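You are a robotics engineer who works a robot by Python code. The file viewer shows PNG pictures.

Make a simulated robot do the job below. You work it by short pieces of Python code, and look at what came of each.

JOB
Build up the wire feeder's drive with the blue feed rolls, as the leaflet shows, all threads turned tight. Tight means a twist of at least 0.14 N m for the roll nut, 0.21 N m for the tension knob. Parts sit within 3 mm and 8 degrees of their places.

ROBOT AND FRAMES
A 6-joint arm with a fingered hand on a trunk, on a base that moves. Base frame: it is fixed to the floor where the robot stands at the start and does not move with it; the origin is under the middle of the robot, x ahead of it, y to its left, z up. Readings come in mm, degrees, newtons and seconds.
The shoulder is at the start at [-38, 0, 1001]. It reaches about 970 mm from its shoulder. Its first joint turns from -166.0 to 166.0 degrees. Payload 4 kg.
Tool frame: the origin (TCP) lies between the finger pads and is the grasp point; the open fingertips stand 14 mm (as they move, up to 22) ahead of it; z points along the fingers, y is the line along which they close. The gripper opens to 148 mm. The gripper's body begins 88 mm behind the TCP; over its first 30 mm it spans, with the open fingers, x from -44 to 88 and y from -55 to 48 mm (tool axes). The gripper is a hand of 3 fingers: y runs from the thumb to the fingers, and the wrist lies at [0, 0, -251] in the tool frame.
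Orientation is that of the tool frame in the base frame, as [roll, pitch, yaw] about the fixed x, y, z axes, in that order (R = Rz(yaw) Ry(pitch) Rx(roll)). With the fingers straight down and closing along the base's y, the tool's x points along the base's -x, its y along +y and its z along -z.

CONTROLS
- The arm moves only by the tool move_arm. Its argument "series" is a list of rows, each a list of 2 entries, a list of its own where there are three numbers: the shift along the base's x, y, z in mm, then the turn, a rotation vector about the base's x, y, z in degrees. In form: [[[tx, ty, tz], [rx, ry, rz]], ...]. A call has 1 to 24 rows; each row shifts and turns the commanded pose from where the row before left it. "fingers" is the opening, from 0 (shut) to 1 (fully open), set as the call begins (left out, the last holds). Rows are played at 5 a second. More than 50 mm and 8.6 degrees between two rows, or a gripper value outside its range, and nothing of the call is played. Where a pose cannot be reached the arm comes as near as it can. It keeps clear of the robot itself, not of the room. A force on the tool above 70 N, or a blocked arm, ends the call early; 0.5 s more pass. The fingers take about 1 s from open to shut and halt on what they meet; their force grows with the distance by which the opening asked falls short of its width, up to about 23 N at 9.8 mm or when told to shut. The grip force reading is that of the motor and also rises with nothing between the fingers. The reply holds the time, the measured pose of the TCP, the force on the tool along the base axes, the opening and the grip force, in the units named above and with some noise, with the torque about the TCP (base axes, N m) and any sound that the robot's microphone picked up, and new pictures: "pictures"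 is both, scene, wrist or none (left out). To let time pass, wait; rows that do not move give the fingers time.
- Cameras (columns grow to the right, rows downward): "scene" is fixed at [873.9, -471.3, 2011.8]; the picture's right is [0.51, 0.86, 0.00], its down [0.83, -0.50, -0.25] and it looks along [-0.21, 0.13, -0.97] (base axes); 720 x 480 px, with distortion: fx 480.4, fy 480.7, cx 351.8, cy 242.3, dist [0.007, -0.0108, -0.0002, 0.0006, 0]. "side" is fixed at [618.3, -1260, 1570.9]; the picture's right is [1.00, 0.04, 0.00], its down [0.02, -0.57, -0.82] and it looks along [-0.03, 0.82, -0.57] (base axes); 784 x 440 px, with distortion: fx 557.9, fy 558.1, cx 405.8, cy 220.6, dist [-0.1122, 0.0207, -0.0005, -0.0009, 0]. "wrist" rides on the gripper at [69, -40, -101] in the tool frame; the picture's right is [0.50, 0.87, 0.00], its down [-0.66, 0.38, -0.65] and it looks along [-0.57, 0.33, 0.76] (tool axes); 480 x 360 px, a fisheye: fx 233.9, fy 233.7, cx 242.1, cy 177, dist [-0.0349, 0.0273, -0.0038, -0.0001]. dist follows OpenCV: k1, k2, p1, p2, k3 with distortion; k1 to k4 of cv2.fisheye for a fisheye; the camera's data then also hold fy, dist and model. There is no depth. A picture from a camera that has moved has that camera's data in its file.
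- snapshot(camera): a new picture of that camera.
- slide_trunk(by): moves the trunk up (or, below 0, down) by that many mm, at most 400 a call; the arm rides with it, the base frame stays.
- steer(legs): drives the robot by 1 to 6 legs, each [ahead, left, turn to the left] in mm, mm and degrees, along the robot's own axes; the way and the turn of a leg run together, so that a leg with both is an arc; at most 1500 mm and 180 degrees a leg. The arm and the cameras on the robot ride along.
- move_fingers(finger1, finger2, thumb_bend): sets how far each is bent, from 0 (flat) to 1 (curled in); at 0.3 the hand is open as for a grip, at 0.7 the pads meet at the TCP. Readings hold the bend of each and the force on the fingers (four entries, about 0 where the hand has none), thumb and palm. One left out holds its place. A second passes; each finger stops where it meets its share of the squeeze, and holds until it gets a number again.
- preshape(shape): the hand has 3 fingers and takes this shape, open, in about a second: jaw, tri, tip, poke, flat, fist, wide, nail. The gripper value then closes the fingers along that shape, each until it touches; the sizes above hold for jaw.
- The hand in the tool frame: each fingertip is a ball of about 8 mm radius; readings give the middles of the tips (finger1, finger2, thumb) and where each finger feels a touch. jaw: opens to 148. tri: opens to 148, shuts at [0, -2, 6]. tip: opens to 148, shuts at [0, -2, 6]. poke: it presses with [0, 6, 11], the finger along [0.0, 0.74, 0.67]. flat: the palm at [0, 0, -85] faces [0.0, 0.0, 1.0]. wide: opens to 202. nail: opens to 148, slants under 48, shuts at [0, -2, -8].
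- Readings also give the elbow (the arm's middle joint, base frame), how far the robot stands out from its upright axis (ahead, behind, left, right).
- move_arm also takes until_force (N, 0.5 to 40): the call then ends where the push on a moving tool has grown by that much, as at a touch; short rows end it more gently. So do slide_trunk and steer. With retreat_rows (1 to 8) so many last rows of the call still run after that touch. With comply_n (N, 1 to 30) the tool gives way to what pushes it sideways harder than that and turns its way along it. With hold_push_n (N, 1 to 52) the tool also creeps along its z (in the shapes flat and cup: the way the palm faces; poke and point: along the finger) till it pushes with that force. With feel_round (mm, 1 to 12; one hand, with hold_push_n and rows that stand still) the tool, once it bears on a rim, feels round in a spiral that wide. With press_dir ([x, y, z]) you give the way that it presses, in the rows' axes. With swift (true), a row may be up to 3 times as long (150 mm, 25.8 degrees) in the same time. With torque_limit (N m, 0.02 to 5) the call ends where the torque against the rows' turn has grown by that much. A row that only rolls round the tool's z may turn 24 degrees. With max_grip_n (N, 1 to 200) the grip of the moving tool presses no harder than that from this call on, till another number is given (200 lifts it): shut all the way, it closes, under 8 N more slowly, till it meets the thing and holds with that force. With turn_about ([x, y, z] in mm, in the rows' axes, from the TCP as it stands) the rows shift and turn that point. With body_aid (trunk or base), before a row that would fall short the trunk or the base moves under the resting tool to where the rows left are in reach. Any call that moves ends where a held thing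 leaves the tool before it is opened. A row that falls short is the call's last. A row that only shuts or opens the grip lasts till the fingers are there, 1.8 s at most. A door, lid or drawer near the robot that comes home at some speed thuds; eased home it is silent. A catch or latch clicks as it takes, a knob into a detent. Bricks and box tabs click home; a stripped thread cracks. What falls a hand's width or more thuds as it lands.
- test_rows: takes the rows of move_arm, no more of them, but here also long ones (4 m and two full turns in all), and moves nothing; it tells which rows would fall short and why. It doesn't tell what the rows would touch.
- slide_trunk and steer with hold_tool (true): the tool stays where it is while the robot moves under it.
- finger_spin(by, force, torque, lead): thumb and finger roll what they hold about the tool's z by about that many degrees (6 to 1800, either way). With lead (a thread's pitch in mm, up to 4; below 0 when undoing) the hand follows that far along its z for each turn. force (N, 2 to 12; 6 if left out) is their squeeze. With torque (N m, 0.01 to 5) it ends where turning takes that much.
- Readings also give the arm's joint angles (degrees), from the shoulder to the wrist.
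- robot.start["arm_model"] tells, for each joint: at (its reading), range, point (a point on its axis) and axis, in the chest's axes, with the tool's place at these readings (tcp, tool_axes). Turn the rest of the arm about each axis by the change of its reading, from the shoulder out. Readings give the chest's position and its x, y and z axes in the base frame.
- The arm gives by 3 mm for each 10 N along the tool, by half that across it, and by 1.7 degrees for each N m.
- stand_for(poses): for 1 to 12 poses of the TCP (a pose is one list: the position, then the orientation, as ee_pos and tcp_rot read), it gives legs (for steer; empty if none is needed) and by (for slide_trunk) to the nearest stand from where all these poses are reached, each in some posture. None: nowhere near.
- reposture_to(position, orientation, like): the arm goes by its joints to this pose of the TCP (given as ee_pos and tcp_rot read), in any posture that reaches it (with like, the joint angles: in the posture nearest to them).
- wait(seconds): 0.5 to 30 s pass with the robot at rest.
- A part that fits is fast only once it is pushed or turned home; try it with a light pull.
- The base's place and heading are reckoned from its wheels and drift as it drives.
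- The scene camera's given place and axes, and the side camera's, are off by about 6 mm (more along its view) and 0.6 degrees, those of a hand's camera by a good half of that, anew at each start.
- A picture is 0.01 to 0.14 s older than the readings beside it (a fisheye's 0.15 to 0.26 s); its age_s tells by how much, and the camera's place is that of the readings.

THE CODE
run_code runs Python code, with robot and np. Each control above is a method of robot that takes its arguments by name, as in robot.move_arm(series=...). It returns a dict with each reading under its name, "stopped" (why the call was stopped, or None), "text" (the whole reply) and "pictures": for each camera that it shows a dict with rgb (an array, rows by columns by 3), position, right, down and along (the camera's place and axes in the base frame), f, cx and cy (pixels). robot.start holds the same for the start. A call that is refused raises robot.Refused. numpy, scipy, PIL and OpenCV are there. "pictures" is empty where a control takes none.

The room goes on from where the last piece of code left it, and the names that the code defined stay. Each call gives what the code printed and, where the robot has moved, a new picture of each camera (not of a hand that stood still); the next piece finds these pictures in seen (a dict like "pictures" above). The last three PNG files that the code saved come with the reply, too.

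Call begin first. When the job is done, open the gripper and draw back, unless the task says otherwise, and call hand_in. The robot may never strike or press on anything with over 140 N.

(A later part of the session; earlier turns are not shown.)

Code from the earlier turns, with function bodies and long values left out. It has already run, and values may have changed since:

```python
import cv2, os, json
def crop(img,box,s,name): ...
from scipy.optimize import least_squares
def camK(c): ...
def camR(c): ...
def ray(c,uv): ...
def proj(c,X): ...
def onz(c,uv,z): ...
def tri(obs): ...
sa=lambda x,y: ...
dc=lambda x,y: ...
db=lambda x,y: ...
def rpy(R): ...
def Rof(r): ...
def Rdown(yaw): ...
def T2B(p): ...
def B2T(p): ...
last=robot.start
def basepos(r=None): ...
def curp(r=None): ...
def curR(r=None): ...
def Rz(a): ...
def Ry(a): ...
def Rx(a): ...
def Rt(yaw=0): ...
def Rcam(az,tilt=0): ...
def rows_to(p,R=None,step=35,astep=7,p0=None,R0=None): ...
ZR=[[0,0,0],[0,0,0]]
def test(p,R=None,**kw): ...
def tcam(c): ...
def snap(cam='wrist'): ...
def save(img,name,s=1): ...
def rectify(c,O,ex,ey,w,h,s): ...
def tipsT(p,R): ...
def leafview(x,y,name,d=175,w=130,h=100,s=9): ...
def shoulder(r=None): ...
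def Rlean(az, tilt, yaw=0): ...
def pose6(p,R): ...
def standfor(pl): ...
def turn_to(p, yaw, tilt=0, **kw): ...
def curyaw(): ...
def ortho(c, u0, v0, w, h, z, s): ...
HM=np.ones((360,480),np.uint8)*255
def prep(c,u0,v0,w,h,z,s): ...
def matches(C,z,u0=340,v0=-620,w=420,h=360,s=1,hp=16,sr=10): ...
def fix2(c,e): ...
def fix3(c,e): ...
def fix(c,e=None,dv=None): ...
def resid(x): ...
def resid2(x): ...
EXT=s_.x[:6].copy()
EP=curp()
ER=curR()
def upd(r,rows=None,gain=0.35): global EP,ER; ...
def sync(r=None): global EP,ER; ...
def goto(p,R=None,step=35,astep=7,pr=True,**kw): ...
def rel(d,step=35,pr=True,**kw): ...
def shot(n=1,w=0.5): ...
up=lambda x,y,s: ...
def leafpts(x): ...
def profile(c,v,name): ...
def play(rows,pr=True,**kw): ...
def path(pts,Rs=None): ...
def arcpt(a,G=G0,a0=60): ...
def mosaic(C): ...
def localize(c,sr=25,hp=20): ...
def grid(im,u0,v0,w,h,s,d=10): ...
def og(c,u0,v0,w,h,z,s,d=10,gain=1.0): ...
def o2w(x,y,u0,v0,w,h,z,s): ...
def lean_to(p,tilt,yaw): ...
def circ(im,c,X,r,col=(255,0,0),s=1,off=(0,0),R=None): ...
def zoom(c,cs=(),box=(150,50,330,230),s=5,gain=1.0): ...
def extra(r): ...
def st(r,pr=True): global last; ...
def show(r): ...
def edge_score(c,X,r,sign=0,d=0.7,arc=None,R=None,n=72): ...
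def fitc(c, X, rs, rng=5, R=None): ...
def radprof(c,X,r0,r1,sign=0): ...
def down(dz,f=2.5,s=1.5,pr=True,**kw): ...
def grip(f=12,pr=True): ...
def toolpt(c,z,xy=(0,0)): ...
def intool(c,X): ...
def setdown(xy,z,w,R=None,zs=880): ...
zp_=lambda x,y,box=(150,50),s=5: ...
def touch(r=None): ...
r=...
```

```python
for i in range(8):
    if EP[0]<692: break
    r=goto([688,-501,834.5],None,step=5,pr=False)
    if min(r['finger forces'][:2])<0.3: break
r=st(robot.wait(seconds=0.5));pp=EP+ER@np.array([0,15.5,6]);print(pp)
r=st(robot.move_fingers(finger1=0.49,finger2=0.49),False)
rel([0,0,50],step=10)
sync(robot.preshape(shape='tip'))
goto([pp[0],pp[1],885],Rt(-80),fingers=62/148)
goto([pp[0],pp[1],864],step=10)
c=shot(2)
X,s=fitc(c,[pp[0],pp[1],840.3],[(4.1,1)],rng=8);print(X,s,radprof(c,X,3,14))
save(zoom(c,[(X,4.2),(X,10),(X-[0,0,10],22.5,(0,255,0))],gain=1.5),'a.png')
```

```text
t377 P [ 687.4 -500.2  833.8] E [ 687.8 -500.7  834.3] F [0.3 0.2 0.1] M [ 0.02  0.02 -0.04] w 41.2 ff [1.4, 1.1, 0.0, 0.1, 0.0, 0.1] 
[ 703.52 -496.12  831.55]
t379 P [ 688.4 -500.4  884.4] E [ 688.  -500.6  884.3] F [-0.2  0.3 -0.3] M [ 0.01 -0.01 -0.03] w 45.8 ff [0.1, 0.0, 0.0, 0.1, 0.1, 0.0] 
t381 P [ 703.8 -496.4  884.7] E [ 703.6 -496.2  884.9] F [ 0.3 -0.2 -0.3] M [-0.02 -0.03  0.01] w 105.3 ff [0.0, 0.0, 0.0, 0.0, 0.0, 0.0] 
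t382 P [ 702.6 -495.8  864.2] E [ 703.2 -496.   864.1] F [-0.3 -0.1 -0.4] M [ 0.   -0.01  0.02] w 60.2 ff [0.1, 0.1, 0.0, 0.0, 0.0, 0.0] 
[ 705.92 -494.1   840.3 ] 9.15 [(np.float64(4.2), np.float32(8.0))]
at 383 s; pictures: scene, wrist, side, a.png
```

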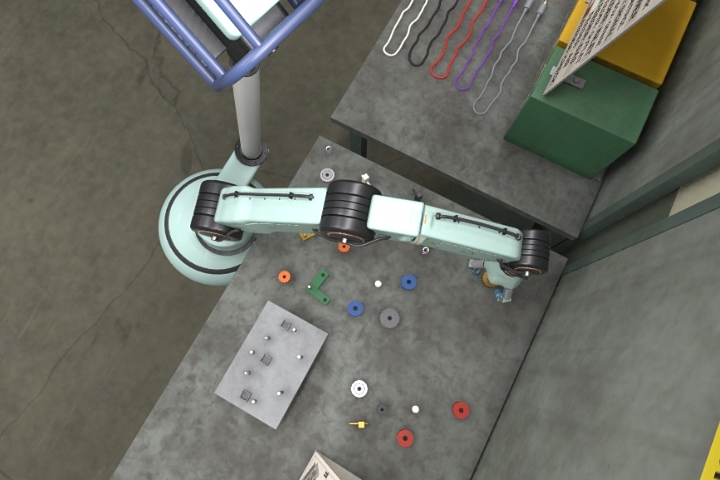

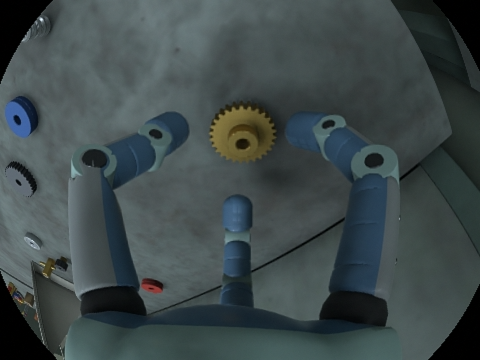

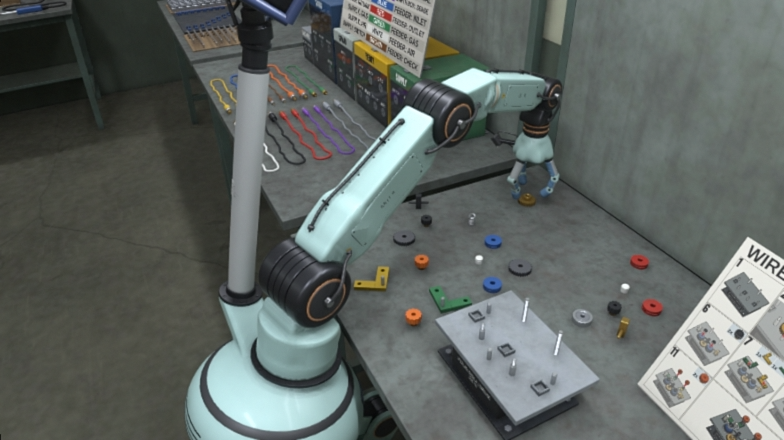

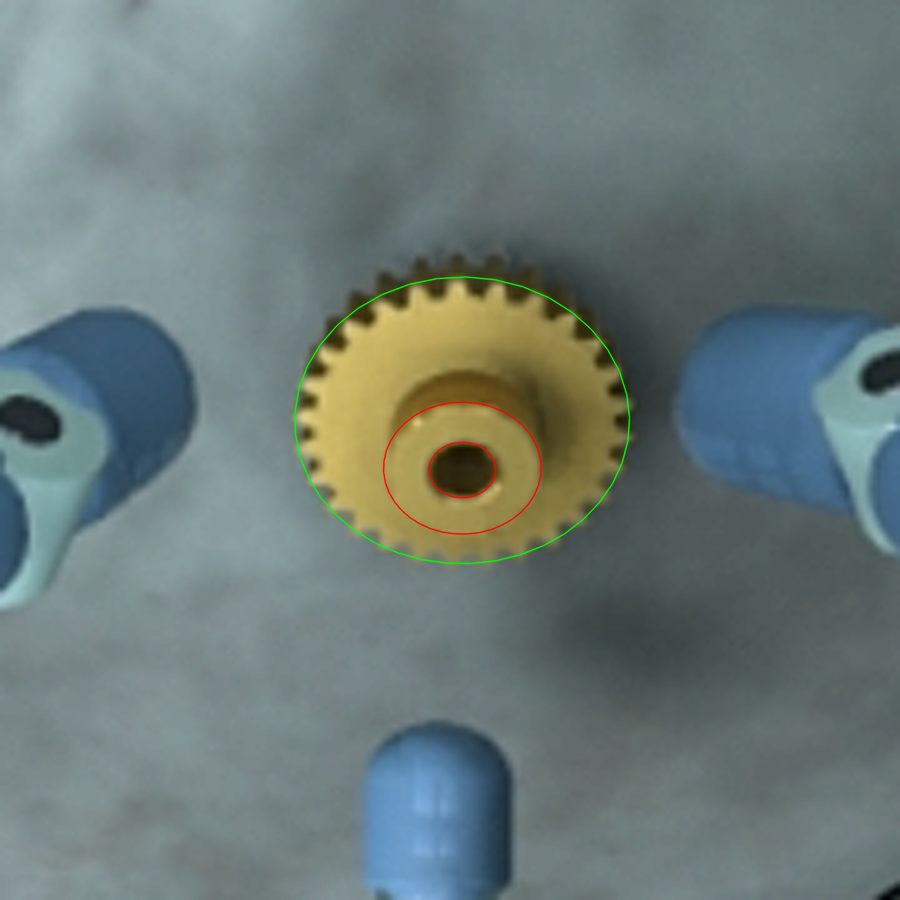

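```python
goto([X[0],X[1],842],step=8)
r=down(10);r=rel([0,0,0.5],pr=False);zp=EP[2]
r=grip(14)
r=rel([-5,0,24],step=8)
goto([620,-600,890],step=25)
setdown((530,-790),zp,62,Rt(-90),zs=890)
goto([620,-850,900],Rt(-90),fingers=0.25)
c0=shot(2)
goto([677,-859,862],step=15)
c=shot(2)
save(np.hstack([zoom(k,[([677,-859,833],8)],s=4,gain=1.0) for k in (c0,c)]),'a.png')
```

```text
t384 P [ 707.2 -493.1  842.8] E [ 706.4 -493.7  842.3] F [ 0.3 -0.1  0.6] M [ 0.02  0.03 -0.03] w 61.8 ff [0.0, 0.0, 0.0, 0.1, 0.0, 0.0] 
t386 P [ 705.3 -493.6  834.5] E [ 706.4 -493.7  834.5] F [0.3 0.5 1.3] M [-0.    0.01  0.01] w 61.8 ff [0.0, 0.0, 0.1, 0.1, 0.5, 0.0] ["stopped in row 7: the force on the tool changed by as much as was asked; the commanded pose now lies on the row's line, as far along as the tool got"]
grip w 36.8 g 9.4 ff [7.3, 8.7, 0.0, 0.0, 9.6, 0.0] tips [[22.9, 12.6, 5.7], [-22.6, 14.3, 4.6], [0.0, -25.1, 6.1]] F [-0.4 -0.1  0.2]
t390 P [ 700.7 -494.2  859. ] E [ 700.7 -493.9  858.8] F [ 0.1  0.  -2.8] M [-0.   -0.07  0.  ] w 36.8 ff [11.5, 12.6, 0.0, 0.1, 12.6, 0.0] 
t391 P [ 620.8 -600.4  889.3] E [ 620.3 -600.1  889.8] F [-0.6  0.2 -1.5] M [ 0.03 -0.03  0.01] w 36.8 ff [11.8, 12.6, 0.0, 0.0, 12.2, 0.0] 
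t397 P [ 529.8 -789.5  834.1] E [ 530.1 -790.   834.1] F [-0.7  0.2 -0.3] M [-0.03 -0.02  0.01] w 36.9 ff [13.0, 13.5, 0.1, 0.0, 11.6, 0.0] ["stopped in row 6: the force on the tool changed by as much as was asked; the commanded pose now lies on the row's line, as far along as the tool got"]
t401 P [ 619.4 -849.8  900.1] E [ 619.8 -849.9  900. ] F [ 0.5  0.7 -0.2] M [ 0.02 -0.03  0.  ] w 35.5 ff [0.1, 0.1, 0.1, 0.0, 0.1, 0.0] 
t403 P [ 677.9 -859.1  862.7] E [ 677.3 -859.   862.2] F [-1.   0.7  0.7] M [ 0.   -0.01  0.  ] w 37.2 ff [0.1, 0.0, 0.1, 0.0, 0.0, 0.0]
at 403 s; pictures: scene, wrist, side, a.png
```

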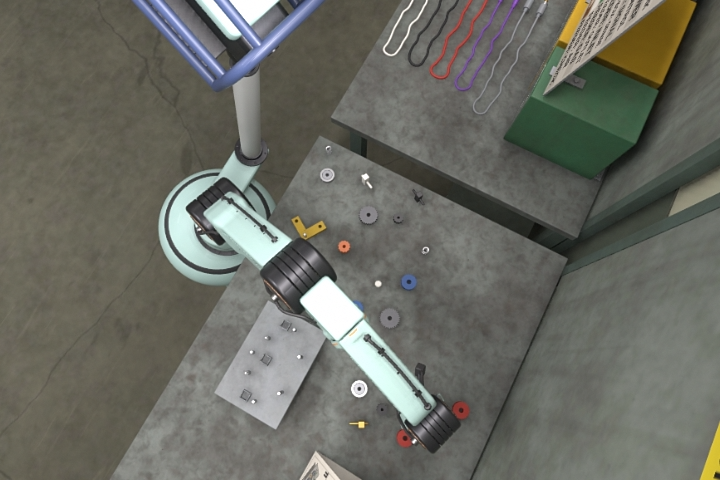

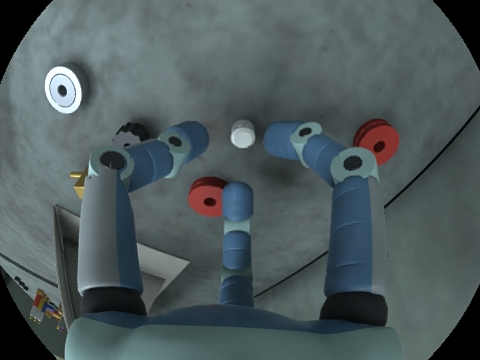

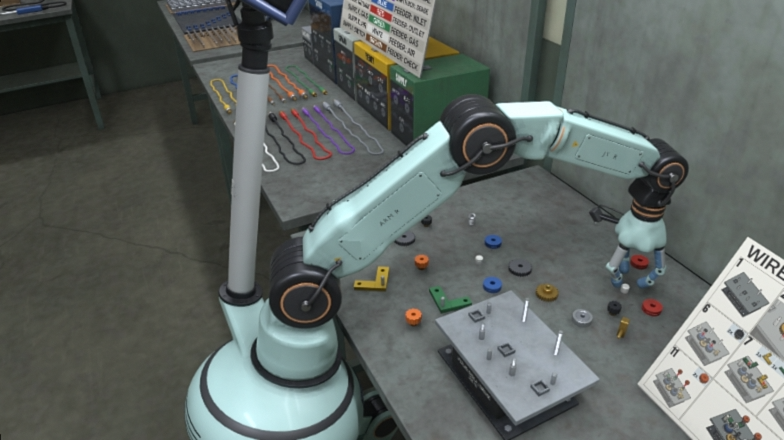

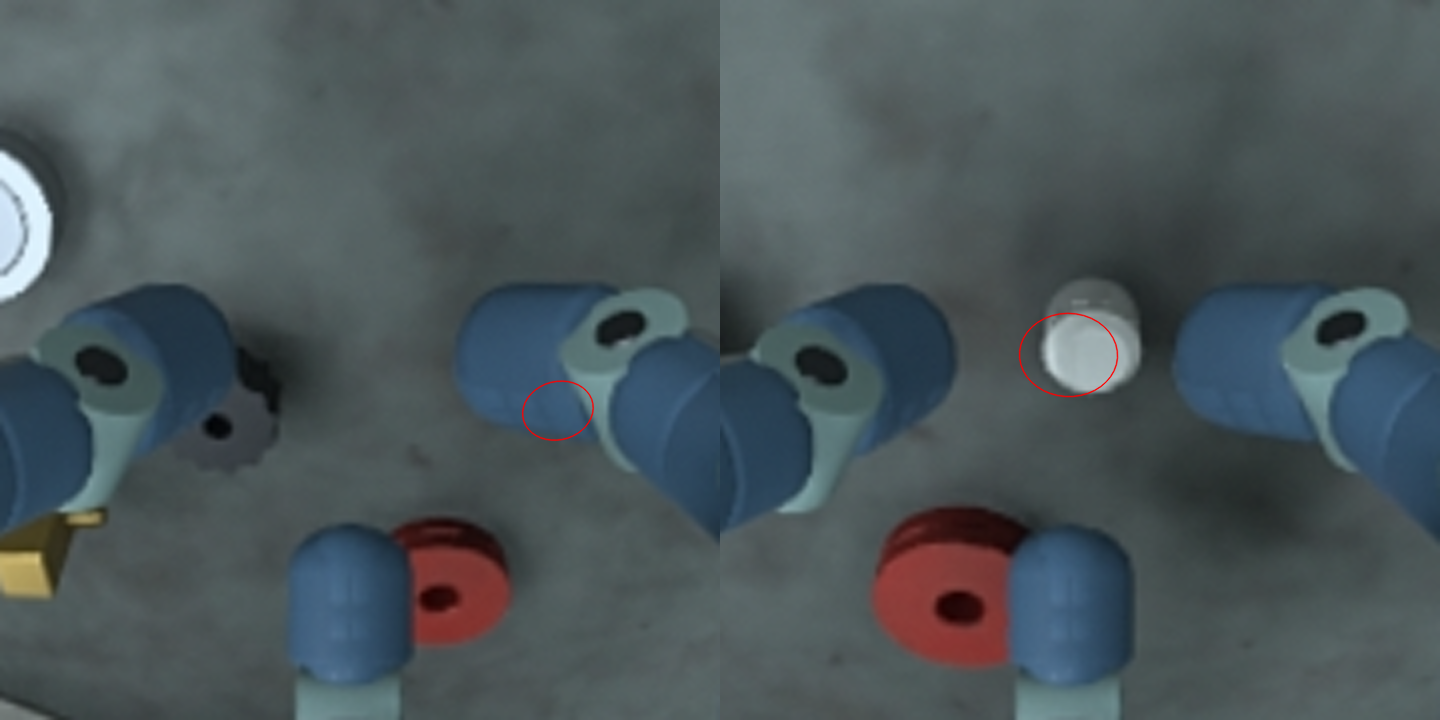

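```python
X=onz(c,zp_(371,352,s=4),833);print(X,onz(c,zp_(372,317,s=4),820.3))
goto([X[0],X[1],842],step=8)
r=down(10);r=rel([0,0,0.7],pr=False);zp=EP[2]
r=grip(7)
r=rel([0,0,24],step=8)
setdown((590,-745),zp,36,Rt(-90),zs=880)
goto([480,-720,1000],Rt(-60),fingers=1.0)
r=sync(robot.steer(legs=[[-105,0,0],[0,-70,0]]));print(basepos(),shoulder())
r=sync(robot.slide_trunk(by=70));print(basepos(),shoulder())
goto([380,-640,990],Rt(-30));c=shot(2);print(localize(c))
```

```text
[ 679.91 -856.54  833.  ] [ 680.31 -856.85  820.3 ]
t404 P [ 678.5 -856.4  843.1] E [ 679.4 -856.5  842.4] F [ 0.6 -0.5  0. ] M [0.01 0.01 0.  ] w 37.2 ff [0.0, 0.0, 0.0, 0.0, 0.1, 0.0] 
t406 P [ 680.1 -857.4  834.4] E [ 679.4 -856.5  834.4] F [-0.5 -0.4  0.1] M [ 0.   -0.04  0.  ] w 38.1 ff [0.4, 0.3, 0.0, 0.1, 0.0, 0.0] ["stopped in row 7: the force on the tool changed by as much as was asked; the commanded pose now lies on the row's line, as far along as the tool got"]
grip w 14.7 g 7.2 ff [5.7, 6.0, 0.0, 0.0, 5.4, 0.1] tips [[11.0, 6.6, 4.7], [-12.0, 5.7, 4.1], [-0.5, -14.0, 4.8]] F [ 0.2 -0.1  0.1]
t410 P [ 679.9 -855.3  859.4] E [ 680.1 -856.1  859.4] F [-0.1  0.8  0.2] M [-0.01 -0.01 -0.01] w 14.7 ff [5.6, 5.7, 0.0, 0.0, 5.7, 0.0] 
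t416 P [ 590.2 -745.4  834.8] E [ 589.9 -745.4  834.8] F [0.1 0.6 0.9] M [-0.    0.01  0.02] w 14.0 ff [5.2, 6.1, 0.1, 0.1, 5.9, 0.0] ["stopped in row 6: the force on the tool changed by as much as was asked; the commanded pose now lies on the row's line, as far along as the tool got"]
t420 P [ 480.5 -719.5  998.8] E [ 480.2 -719.8  999.6] F [-0.3  0.3 -0.3] M [ 0.03 -0.01  0.02] w 148.2 ff [0.0, 0.0, 0.0, 0.0, 0.0, 0.0] 
(np.float64(4.3472657906019565), np.float64(-755.3207737644623), 1.0) [ -28.57 -754.96  954.38]
(np.float64(4.418083950098145), np.float64(-755.5946072691427), 1.0) [ -32.18 -755.64 1025.18]
t425 P [ 379.4 -639.4  989.8] E [ 379.8 -639.8  989.9] F [-0.1  0.8 -0.4] M [-0.    0.01 -0.01] w 147.5 ff [0.1, 0.0, 0.0, 0.1, 0.0, 0.0] 
(array([4.14, 4.25, 0.83]), 82, np.float64(0.21624853593709759))
at 426 s; pictures: scene, wrist, side
```

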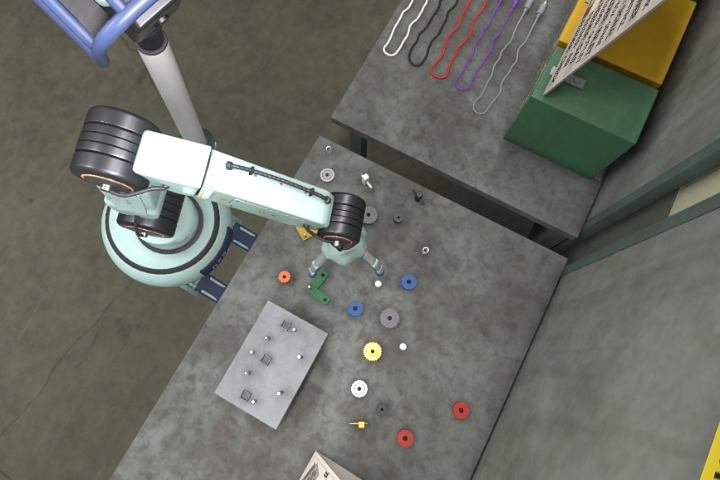

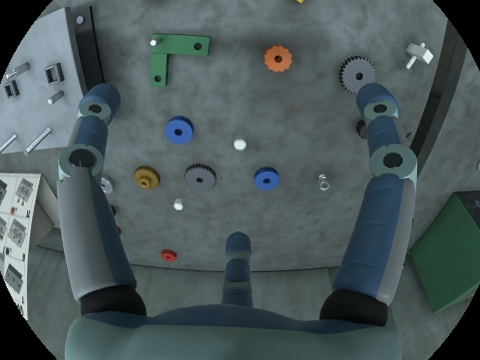

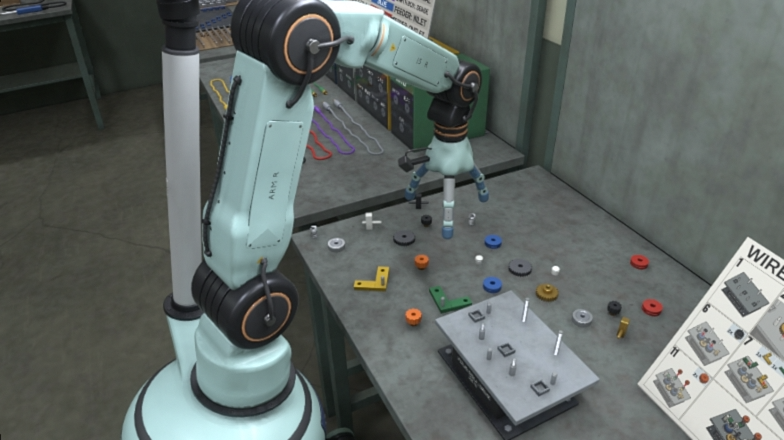

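```python
def Ryaw(y): return Rt(y)
def estyaw():
    y=np.degrees(np.arctan2(-ER[1,0],-ER[0,0]));return y-360 if y>75 else y
def gy(p,yaw,pr=False,step=35,**kw):
    y0=estyaw();n=max(1,int(np.ceil(abs(yaw-y0)/120)));p0=EP.copy();p=np.array(p,float)
    for i in range(1,n+1):
        r=goto(p0+(p-p0)*i/n,Rt(y0+(yaw-y0)*i/n),step=step,astep=8.4,pr=pr,**kw)
        if r['stopped']: break
    return r
PV=[]
for p,yaw in [([340,-925,975],-30),([335,-870,968],-30),([335,-985,968],-30),([330,-960,968],-120),([330,-890,968],-120),([300,-925,968],-210),([330,-925,968],25)]:
    gy(p,yaw);PV.append(shot(3));print(last['joint angles'],curp()-EP)
save(np.vstack([np.hstack([og(c,330,-925,260,190,884,2.6) for c in PV[i:i+2]]) for i in (0,3,5)]),'a.png')
```

```text
[28.1, 0.2, 0.0, 113.9, 6.2, 56.6, -90.5] [0.34 1.   1.2 ]
[20.1, -3.2, 0.0, 119.1, 4.4, 54.0, -81.7] [0.56 0.83 0.82]
[36.0, 4.9, 0.0, 110.1, 7.4, 56.4, -99.0] [-0.21 -1.1  -0.13]
[33.4, 2.1, 0.0, 113.7, 7.1, 55.3, -6.0] [-0.28  0.64 -0.39]
[23.7, -2.7, 0.0, 118.8, 5.2, 54.0, 4.6] [ 0.5  -0.37 -0.03]
[31.2, -4.1, 0.0, 121.3, 7.1, 53.7, 86.0] [-0.67  0.28 -0.72]
[28.7, -0.4, 0.0, 116.3, 6.4, 54.7, -146.1] [ 0.68 -0.05 -0.62]
at 446 s; pictures: scene, wrist, side, a.png
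```

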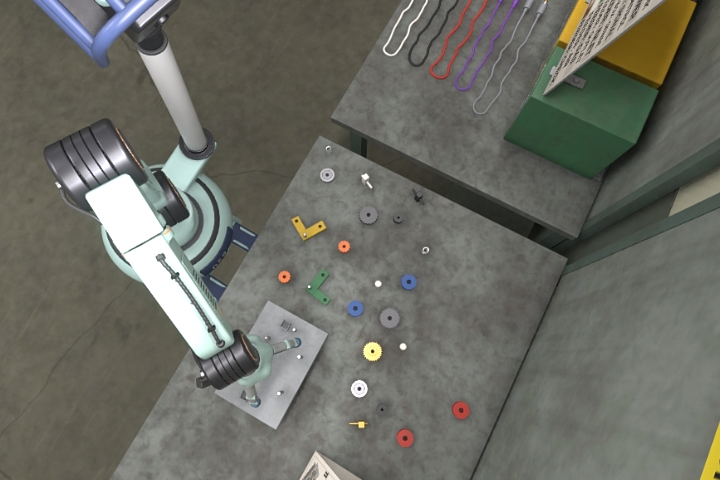

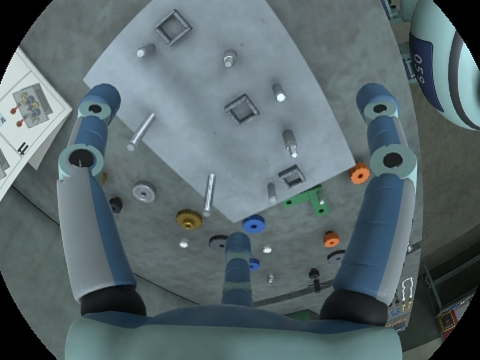

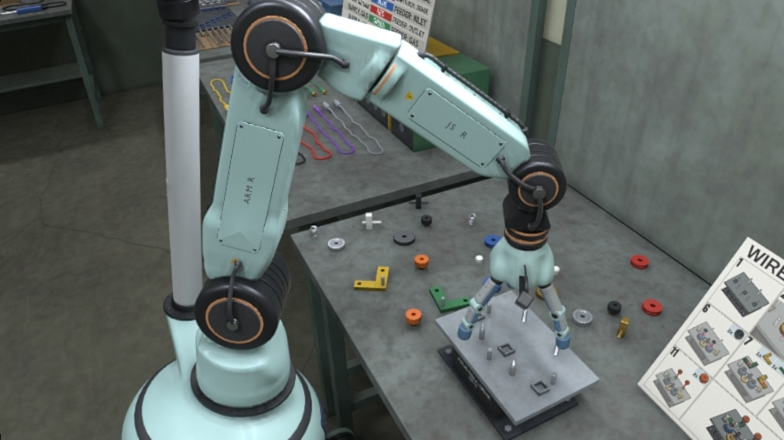

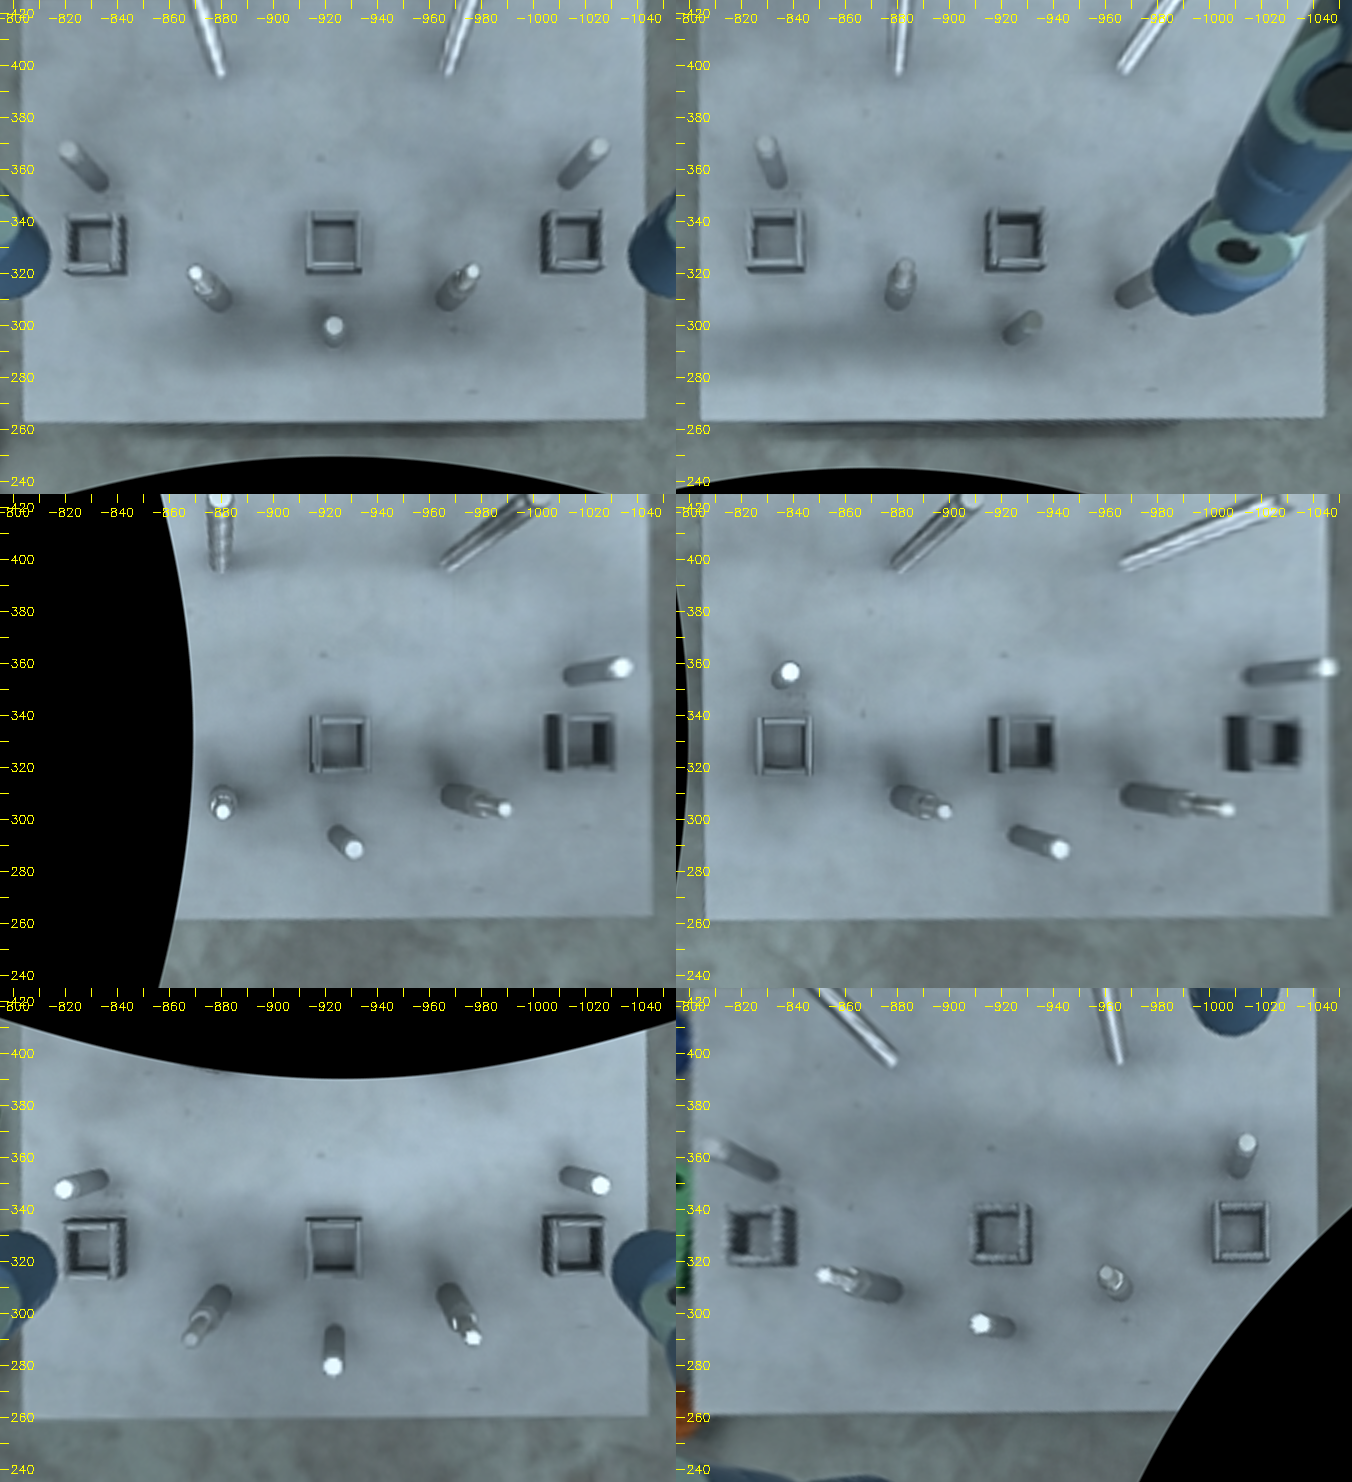

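```python
G_=(330,-925,260,190,884,2.6)
ini={'shL':{0:(195,272),3:(223,317),4:(268,318),5:(191,351),6:(148,287)},
'shR':{0:(472,271),3:(505,315),4:(551,315),5:(473,349),6:(430,285)},
'shM':{0:(334,325),1:(357,321),3:(354,355),4:(384,355),5:(333,378),6:(304,335)},
'pivL':{0:(68,149),1:(90,146),4:(114,177),5:(64,201)},
'pivR':{0:(599,147),3:(622,173),4:(651,173),5:(601,197),6:(571,154)},
'rodL':{3:(220,4),4:(296,4)}}
PL={}
for n,d in ini.items():
    X,e=tri([(PV[k],proj(PV[k],o2w(*uv,*G_))) for k,uv in d.items()]);PL[n]=X;print(n,X,e)
PL['rodR']=PL['rodL']+[0.3,-87,0]
RAD={'shL':2.3,'shR':2.3,'shM':3.1,'pivL':3.1,'pivR':3.1,'rodL':3.3,'rodR':3.3}
def vis(c,X):
    uv=proj(c,X);return 6<uv[0]<474 and 6<uv[1]<354 and HM[int(uv[1]),int(uv[0])]>0
tiles=[];OBS={}
for n,X in PL.items():
    row=[];OBS[n]={}
    for k,c in enumerate(PV):
        im=ortho(c,X[0],X[1],20,20,X[2],9)
        if vis(c,X):
            Y,s=fitc(c,X,[(RAD[n],-1)],rng=2.5)
            if s>3.5: OBS[n][k]=proj(c,Y)
            cv2.circle(im,(int((X[1]+10-Y[1])*9*16-8),int((X[0]+10-Y[0])*9*16-8)),int(RAD[n]*9*16),(255,0,0) if s>3.5 else (0,0,255),1,cv2.LINE_AA,4)
        row.append(im)
    tiles.append(np.hstack(row))
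    print(n,*tri([(PV[k],uv) for k,uv in OBS[n].items()]),list(OBS[n]))
save(np.vstack(tiles),'a.png')
```

```text
shL [ 308.45 -880.5   921.98] [0.2, 0.6, 0.4, 0.5, 0.7]
shR [ 309.13 -966.56  922.12] [0.7, 0.6, 0.6, 0.5, 0.7]
shM [ 294.47 -923.5   911.13] [0.2, 0.7, 0.5, 0.4, 0.6, 0.5]
pivL [ 352.68 -835.12  910.6 ] [0.1, 0.2, 0.7, 0.7]
pivR [  353.93 -1011.44   911.  ] [0.6, 0.7, 0.7, 0.7, 0.6]
rodL [ 396.6  -879.85  938.85] [0.1, 0.1]
shL [ 308.38 -880.36  921.57] [0.1, 0.7, 0.6, 0.6, 0.6, 0.7] [0, 1, 3, 4, 5, 6]
shR [ 309.02 -966.26  922.33] [0.4, 0.9, 0.8, 0.6, 0.6, 0.5] [0, 2, 3, 4, 5, 6]
shM [ 294.28 -923.32  911.28] [0.1, 1.1, 0.6, 0.5, 0.5, 0.4] [0, 2, 3, 4, 5, 6]
pivL [ 352.37 -834.99  910.58] [0.4, 0.2, 0.7, 0.5, 0.4] [0, 1, 4, 5, 6]
pivR [  353.54 -1011.02   910.81] [0.1, 2.1, 1.0, 1.1, 0.7, 0.2] [0, 2, 3, 4, 5, 6]
rodL [ 396.61 -879.62  939.  ] [0.5, 0.4, 0.4, 0.3, 0.6] [0, 1, 3, 4, 6]
rodR [ 396.98 -965.45  939.72] [1.0, 1.6, 0.7, 0.4, 0.4, 0.9] [0, 1, 2, 3, 4, 6]
at 446 s; pictures: a.png
```

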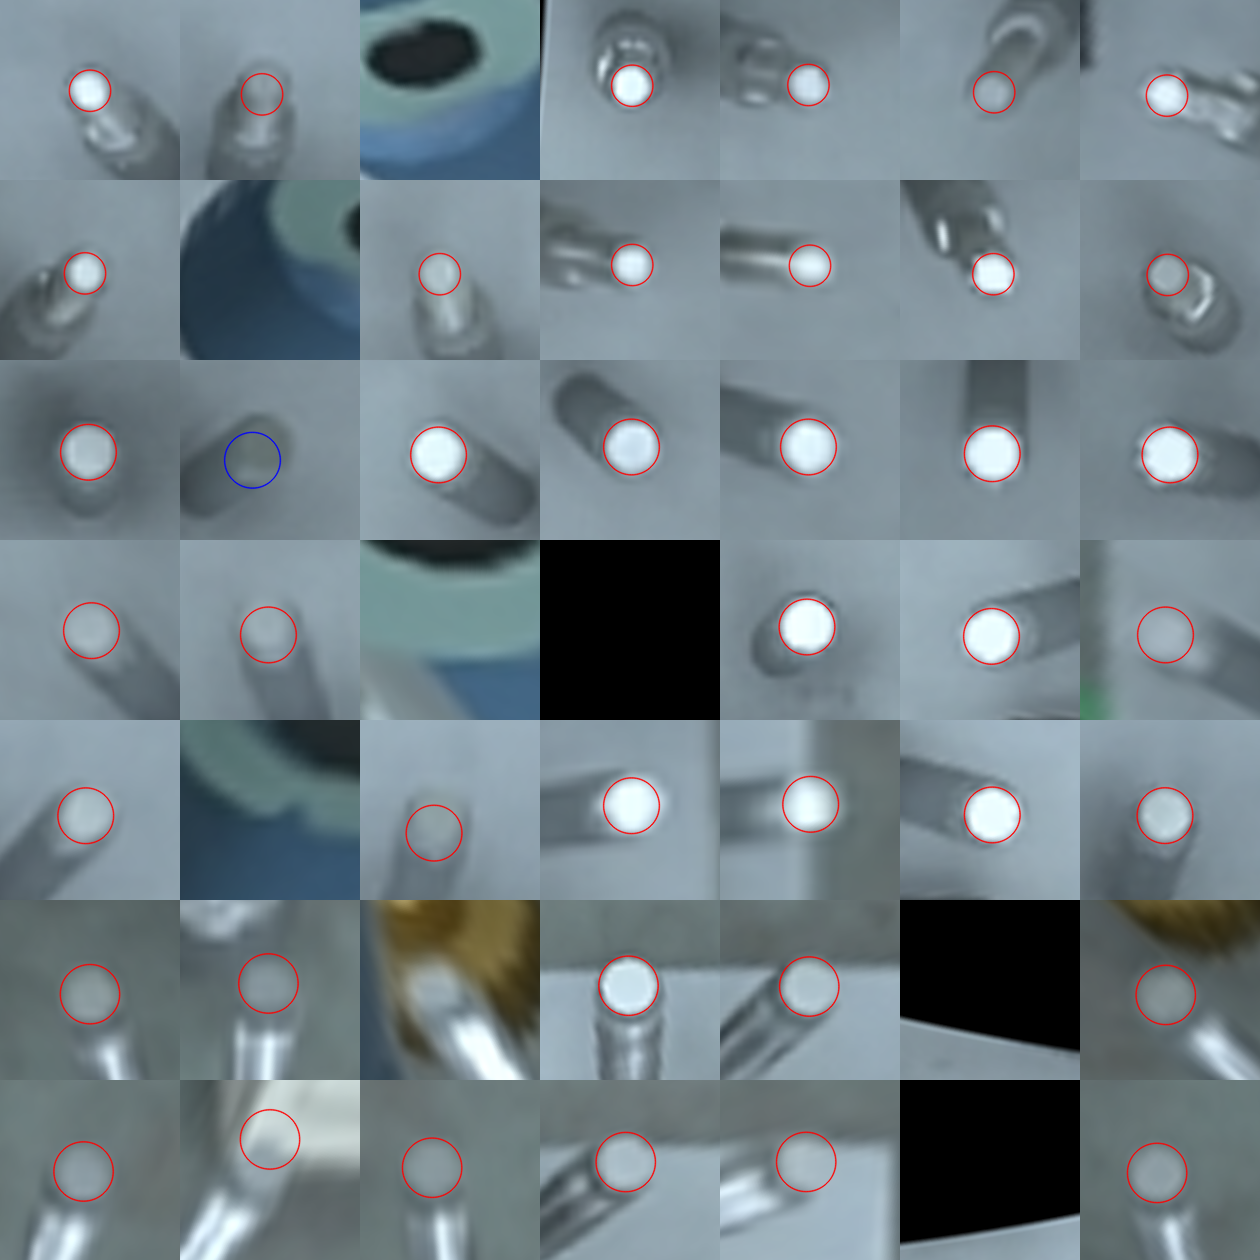

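```python
for n,ks in (('shL',[1]),('pivR',[2]),('rodR',[1,2])):
    for k in ks: OBS[n].pop(k,None)
names=list(OBS);NV=len(PV)
def res3(x):
    e=EXT+x[:6];dv=x[6:6+6*NV].reshape(NV,6);Pp=x[6+6*NV:].reshape(-1,3);C=[fix(c,e,dv[k]) for k,c in enumerate(PV)]
    o=[(proj(C[k],Pp[i])-uv)/0.25 for i,n in enumerate(names) for k,uv in OBS[n].items()]
    return np.r_[np.ravel(o),x[:6]/[.35,.35,.7,.06,.12,.15],(dv/[.3,.3,.3,.08,.08,.08]).ravel()]
s_=least_squares(res3,np.r_[np.zeros(6+6*NV),np.ravel([PL[n] for n in names])],loss='soft_l1',f_scale=2)
print(s_.x[:6]);DV=s_.x[6:6+6*NV].reshape(NV,6);print(DV);EXT=EXT+s_.x[:6]
for n,X in zip(names,s_.x[6+6*NV:].reshape(-1,3)): PL[n]=X;print(n,X)
PVc=[fix(c,EXT,DV[k]) for k,c in enumerate(PV)]
d=(PL['pivL']-PL['pivR'])+(PL['shL']-PL['shR'])+(PL['rodL']-PL['rodR']);PYAW=np.degrees(np.arctan2(-d[0],d[1]));print('plate yaw',PYAW)
rows=[]
for n,vv in (('sqL',88),('sqM',0),('sqR',-88)):
    X=PL['shM']+Rz(PYAW)@np.array([34.5,vv,0]);PL[n]=X
    rows.append(np.hstack([og(PVc[k],X[0],X[1],36,36,893,7,d=5) for k in (0,1 if vv>=0 else 2,4 if vv>=0 else 3,5,6)]));print(n,X)
save(np.vstack(rows),'a.png')
```

```text
[-0.3  -0.09  0.01 -0.01  0.09 -0.02]
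[[-0.05  0.36  0.39  0.01  0.    0.12]
 [ 0.04  0.16 -0.13  0.03  0.01 -0.02]
 [ 0.21 -0.4  -0.06 -0.03 -0.02  0.01]
 [-0.26  0.16 -0.14  0.01  0.01 -0.05]
 [-0.15 -0.3  -0.03  0.01  0.01 -0.03]
 [ 0.22 -0.06 -0.06 -0.01 -0.01 -0.02]
 [-0.01  0.06  0.09 -0.01  0.   -0.01]]
shL [ 308.43 -880.64  922.34]
shR [ 308.93 -966.36  922.57]
shM [ 294.3  -923.45  911.51]
pivL [ 352.36 -835.31  911.07]
pivR [  353.43 -1010.94   911.68]
rodL [ 396.07 -879.93  939.56]
rodR [ 396.46 -965.82  939.72]
plate yaw 0.3242016234710846
sqL [ 328.3  -835.26  911.51]
sqM [ 328.8  -923.25  911.51]
sqR [  329.3  -1011.25   911.51]
at 446 s; pictures: a.png
```

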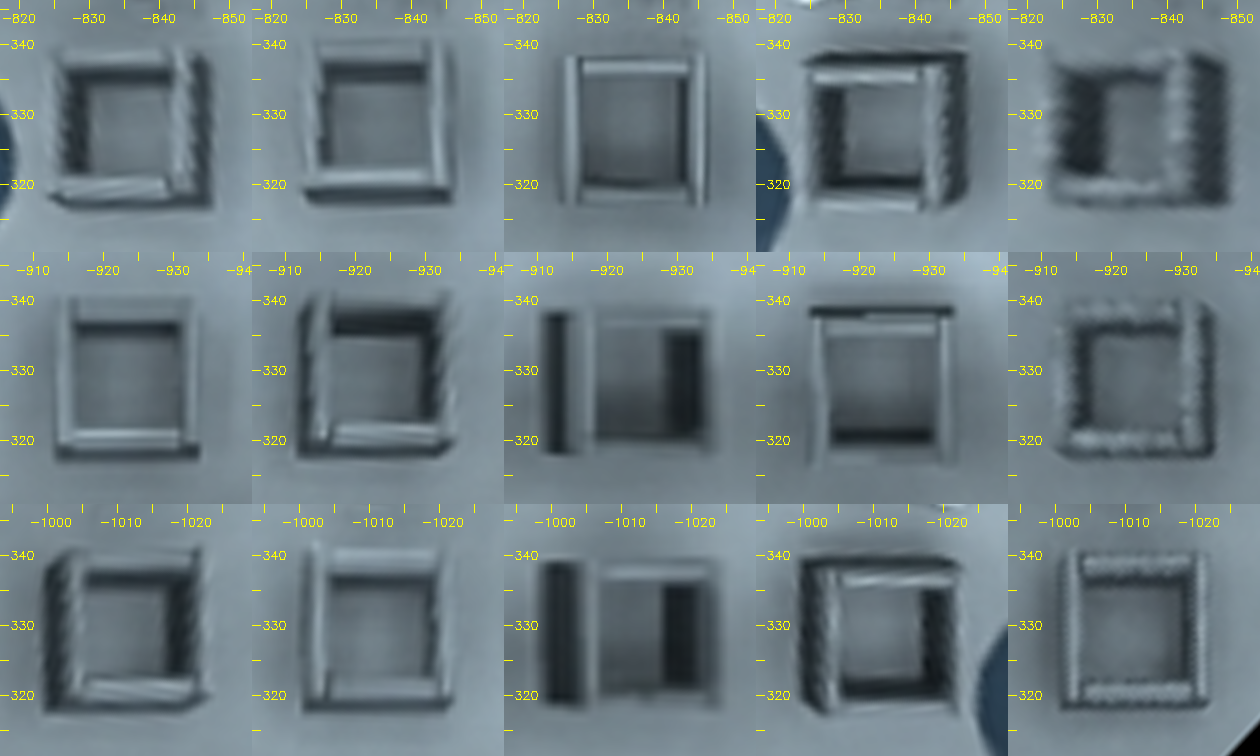

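```python
def hover(p,yaw,w,zh,zs=None,n=2):
    zs=max(EP[2],zs or 0,zh+15)
    if EP[2]<zs-1: goto([EP[0],EP[1],zs],step=25,pr=False)
    gy([p[0],p[1],zs],yaw,fingers=w/148)
    goto([p[0],p[1],zh],Rt(yaw),step=20,pr=False)
    return shot(n)
c=hover([530,-790],-90,36,866,zs=975)
X,s=fitc(c,[530,-790,840.5],[(4.15,1)]);print(X,s)
im1=zoom(c,[(X,4.2),(X,10),(X-[0,0,10],22.5,(0,255,0))],s=4)
if s>5:
    goto([X[0],X[1],852],step=8)
    r=down(12);r=rel([0,0,0.3],pr=False);zp=EP[2]
    r=grip(16)
    r=rel([0,0,24],step=8)
    c=shot(3);Xh,s=fitc(c,toolpt(c,zp-840.5),[(4.15,1)]);print(intool(c,Xh),s,radprof(c,Xh,3,24),last['fingertips'],touch())
    save(np.hstack([im1,zoom(c,[(Xh,4.15),(Xh,10),(Xh-[0,0,10],22.5,(0,255,0))],s=4)]),'a.png')
```

```text
[ 530.47 -787.27  840.5 ] 8.68
t453 P [ 530.2 -788.8  852.5] E [ 530.4 -787.8  852.2] F [-0.3  0.2  0.7] M [-0.01 -0.03  0.02] w 35.5 ff [0.1, 0.0, 0.0, 0.1, 0.1, 0.1] 
t455 P [ 528.6 -788.7  841.3] E [ 530.4 -787.8  841.3] F [-0.1 -0.4 -0.1] M [-0.01  0.03  0.  ] w 36.7 ff [0.4, 0.4, 0.0, 0.0, 0.0, 0.1] ["stopped in row 8: the force on the tool changed by as much as was asked; the commanded pose now lies on the row's line, as far along as the tool got"]
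grip w 30.5 g 12.9 ff [9.3, 9.6, 0.1, 0.0, 6.3, 0.0] tips [[20.2, 9.9, 4.8], [-20.6, 11.1, 4.5], [0.0, -18.7, 3.9]] F [1.4 0.1 3.2]
t458 P [ 529.4 -787.9  864.5] E [ 529.7 -788.1  865.1] F [ 0.4 -0.  -1.3] M [0.01 0.03 0.02] w 30.0 ff [12.5, 12.7, 0.1, 0.1, 10.7, 0.0] 
[ 0.33 -0.88  0.96] 8.85 [(np.float64(4.3), np.float32(7.9)), (np.float64(9.7), np.float32(6.1))] [[18.9, 10.2, 4.7], [-21.4, 9.9, 4.6], [0.5, -18.7, 4.5]] ['touch: [[17.0, 11.4, 14.5], [-18.1, 12.5, 14.0], [2.3, -19.7, 13.8]]']
at 459 s; pictures: scene, wrist, side, a.png
```

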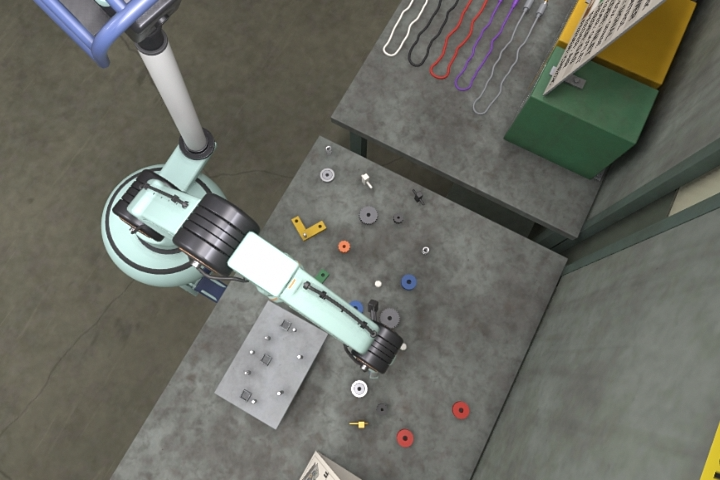

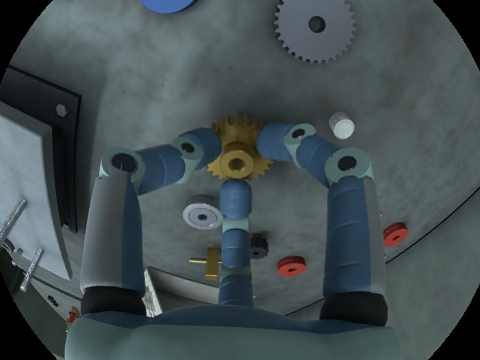

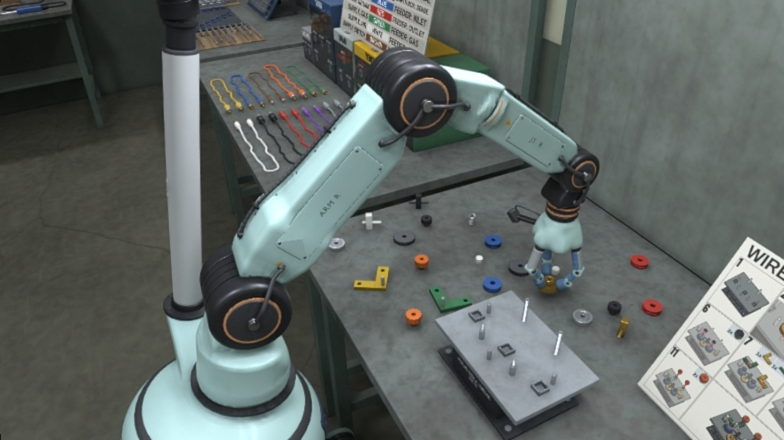

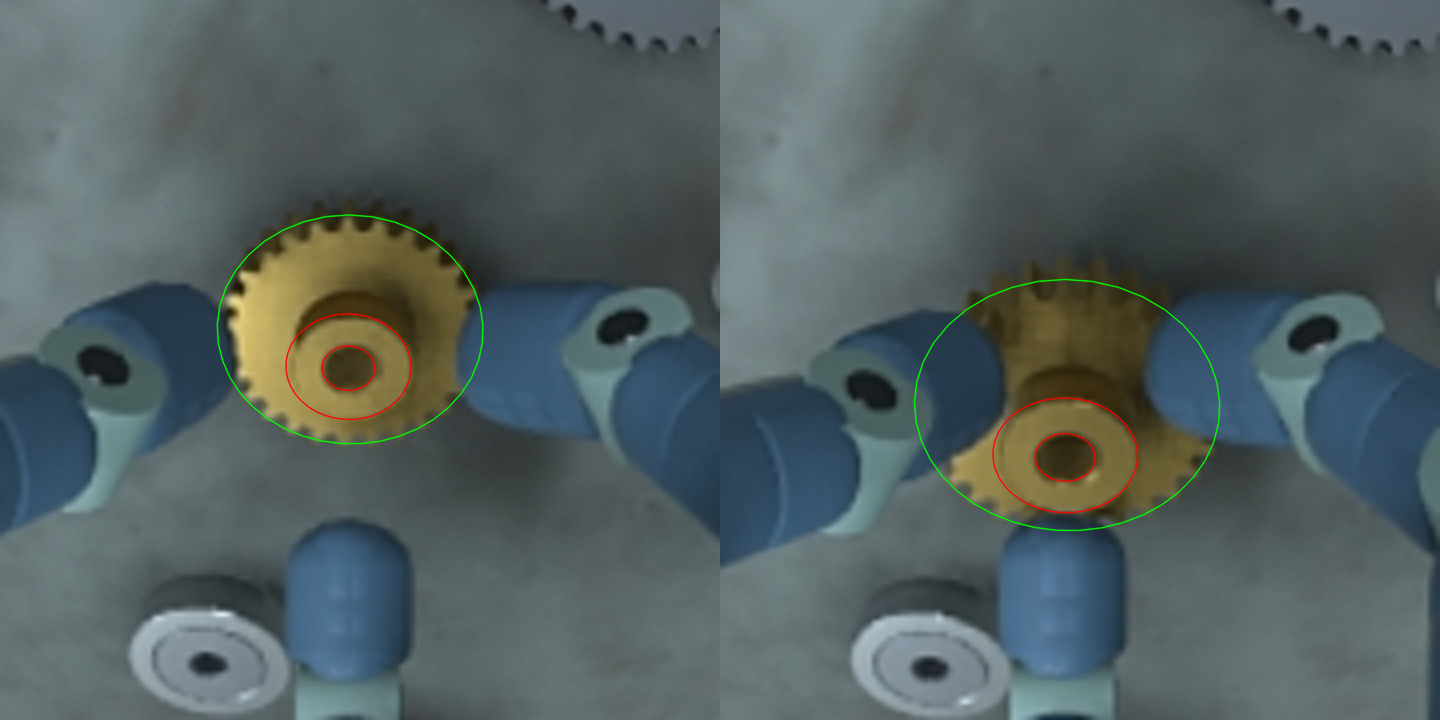

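```python
goto([EP[0],EP[1],846],step=6,pr=False);r=down(8)
play([ZR]*2,fingers=44/148,pr=False)
rel([0,0,22],step=10,pr=False);play([ZR]*2,fingers=26/148,pr=False)
c=shot(2);X,s=fitc(c,[530,-788,840.5],[(4.15,1)]);print(X,s,last['gripper_width'])
goto([X[0],X[1],853],step=8)
r=down(12);print(touch());r=rel([0,0,0.8],pr=False);zp=EP[2]
r=grip(16);print(touch())
r=rel([0,0,24],step=8)
c=shot(3);Xh,s=fitc(c,toolpt(c,zp-840.5),[(4.15,1)]);print(intool(c,Xh),s,radprof(c,Xh,3,24),last['fingertips'],touch())
save(zoom(c,[(Xh,4.15),(Xh,9.3),(Xh-[0,0,10],21.5,(0,255,0))],s=5),'a.png')
```

```text
t462 P [ 530.2 -788.4  842.9] E [ 529.7 -788.2  842.9] F [-0.2 -1.  -0.4] M [ 0.   -0.04 -0.02] w 30.0 ff [12.9, 13.1, 0.0, 0.0, 11.0, 0.1] ["stopped in row 5: the force on the tool changed by as much as was asked; the commanded pose now lies on the row's line, as far along as the tool got"]
[ 529.62 -788.64  840.5 ] 8.39 26.9
t466 P [ 529.8 -788.6  854.5] E [ 529.7 -788.6  853.5] F [ 0.3 -0.8 -0.2] M [-0.01 -0.02 -0.01] w 26.9 ff [0.0, 0.0, 0.0, 0.0, 0.0, 0.0] 
t468 P [ 528.6 -789.2  845.6] E [ 529.7 -788.6  845.6] F [0.6 0.8 1. ] M [ 0.01  0.01 -0.03] w 27.0 ff [0.6, 0.0, 0.0, 0.0, 0.1, 0.1] ["stopped in row 8: the force on the tool changed by as much as was asked; the commanded pose now lies on the row's line, as far along as the tool got"]
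['touch: [[14.4, 11.6, 15.4], -, -]']
grip w 15.2 g 16.7 ff [12.1, 17.2, 0.0, 0.0, 16.1, 0.0] tips [[11.7, 3.9, 2.7], [-10.2, 5.9, 3.3], [0.1, -8.5, 3.2]] F [-0.1  0.9  8. ]
['touch: [[6.9, 5.3, 11.1], [-9.6, 3.5, 10.6], [-1.4, -10.5, 10.7]]']
t472 P [ 530.  -787.6  869.1] E [ 530.  -787.6  869.1] F [ 0.5 -0.2 -1.9] M [ 0.04  0.01 -0.03] w 14.0 ff [9.0, 11.0, 0.1, 0.1, 10.3, 0.1] 
[-4.31  4.29  6.  ] 3.19 [(np.float64(4.1), np.float32(3.6)), (np.float64(5.4), np.float32(2.9)), (np.float64(7.2), np.float32(2.7)), (np.float64(19.3), np.float32(2.2)), (np.float64(23.0), np.float32(2.3))] [[9.6, 4.0, 3.7], [-10.6, 5.0, 4.2], [-0.1, -9.4, 3.2]] ['touch: [[6.9, 5.9, 12.6], [-8.6, 2.5, 12.1], [-2.0, -11.1, 11.7]]']
at 472 s; pictures: scene, wrist, side, a.png
```

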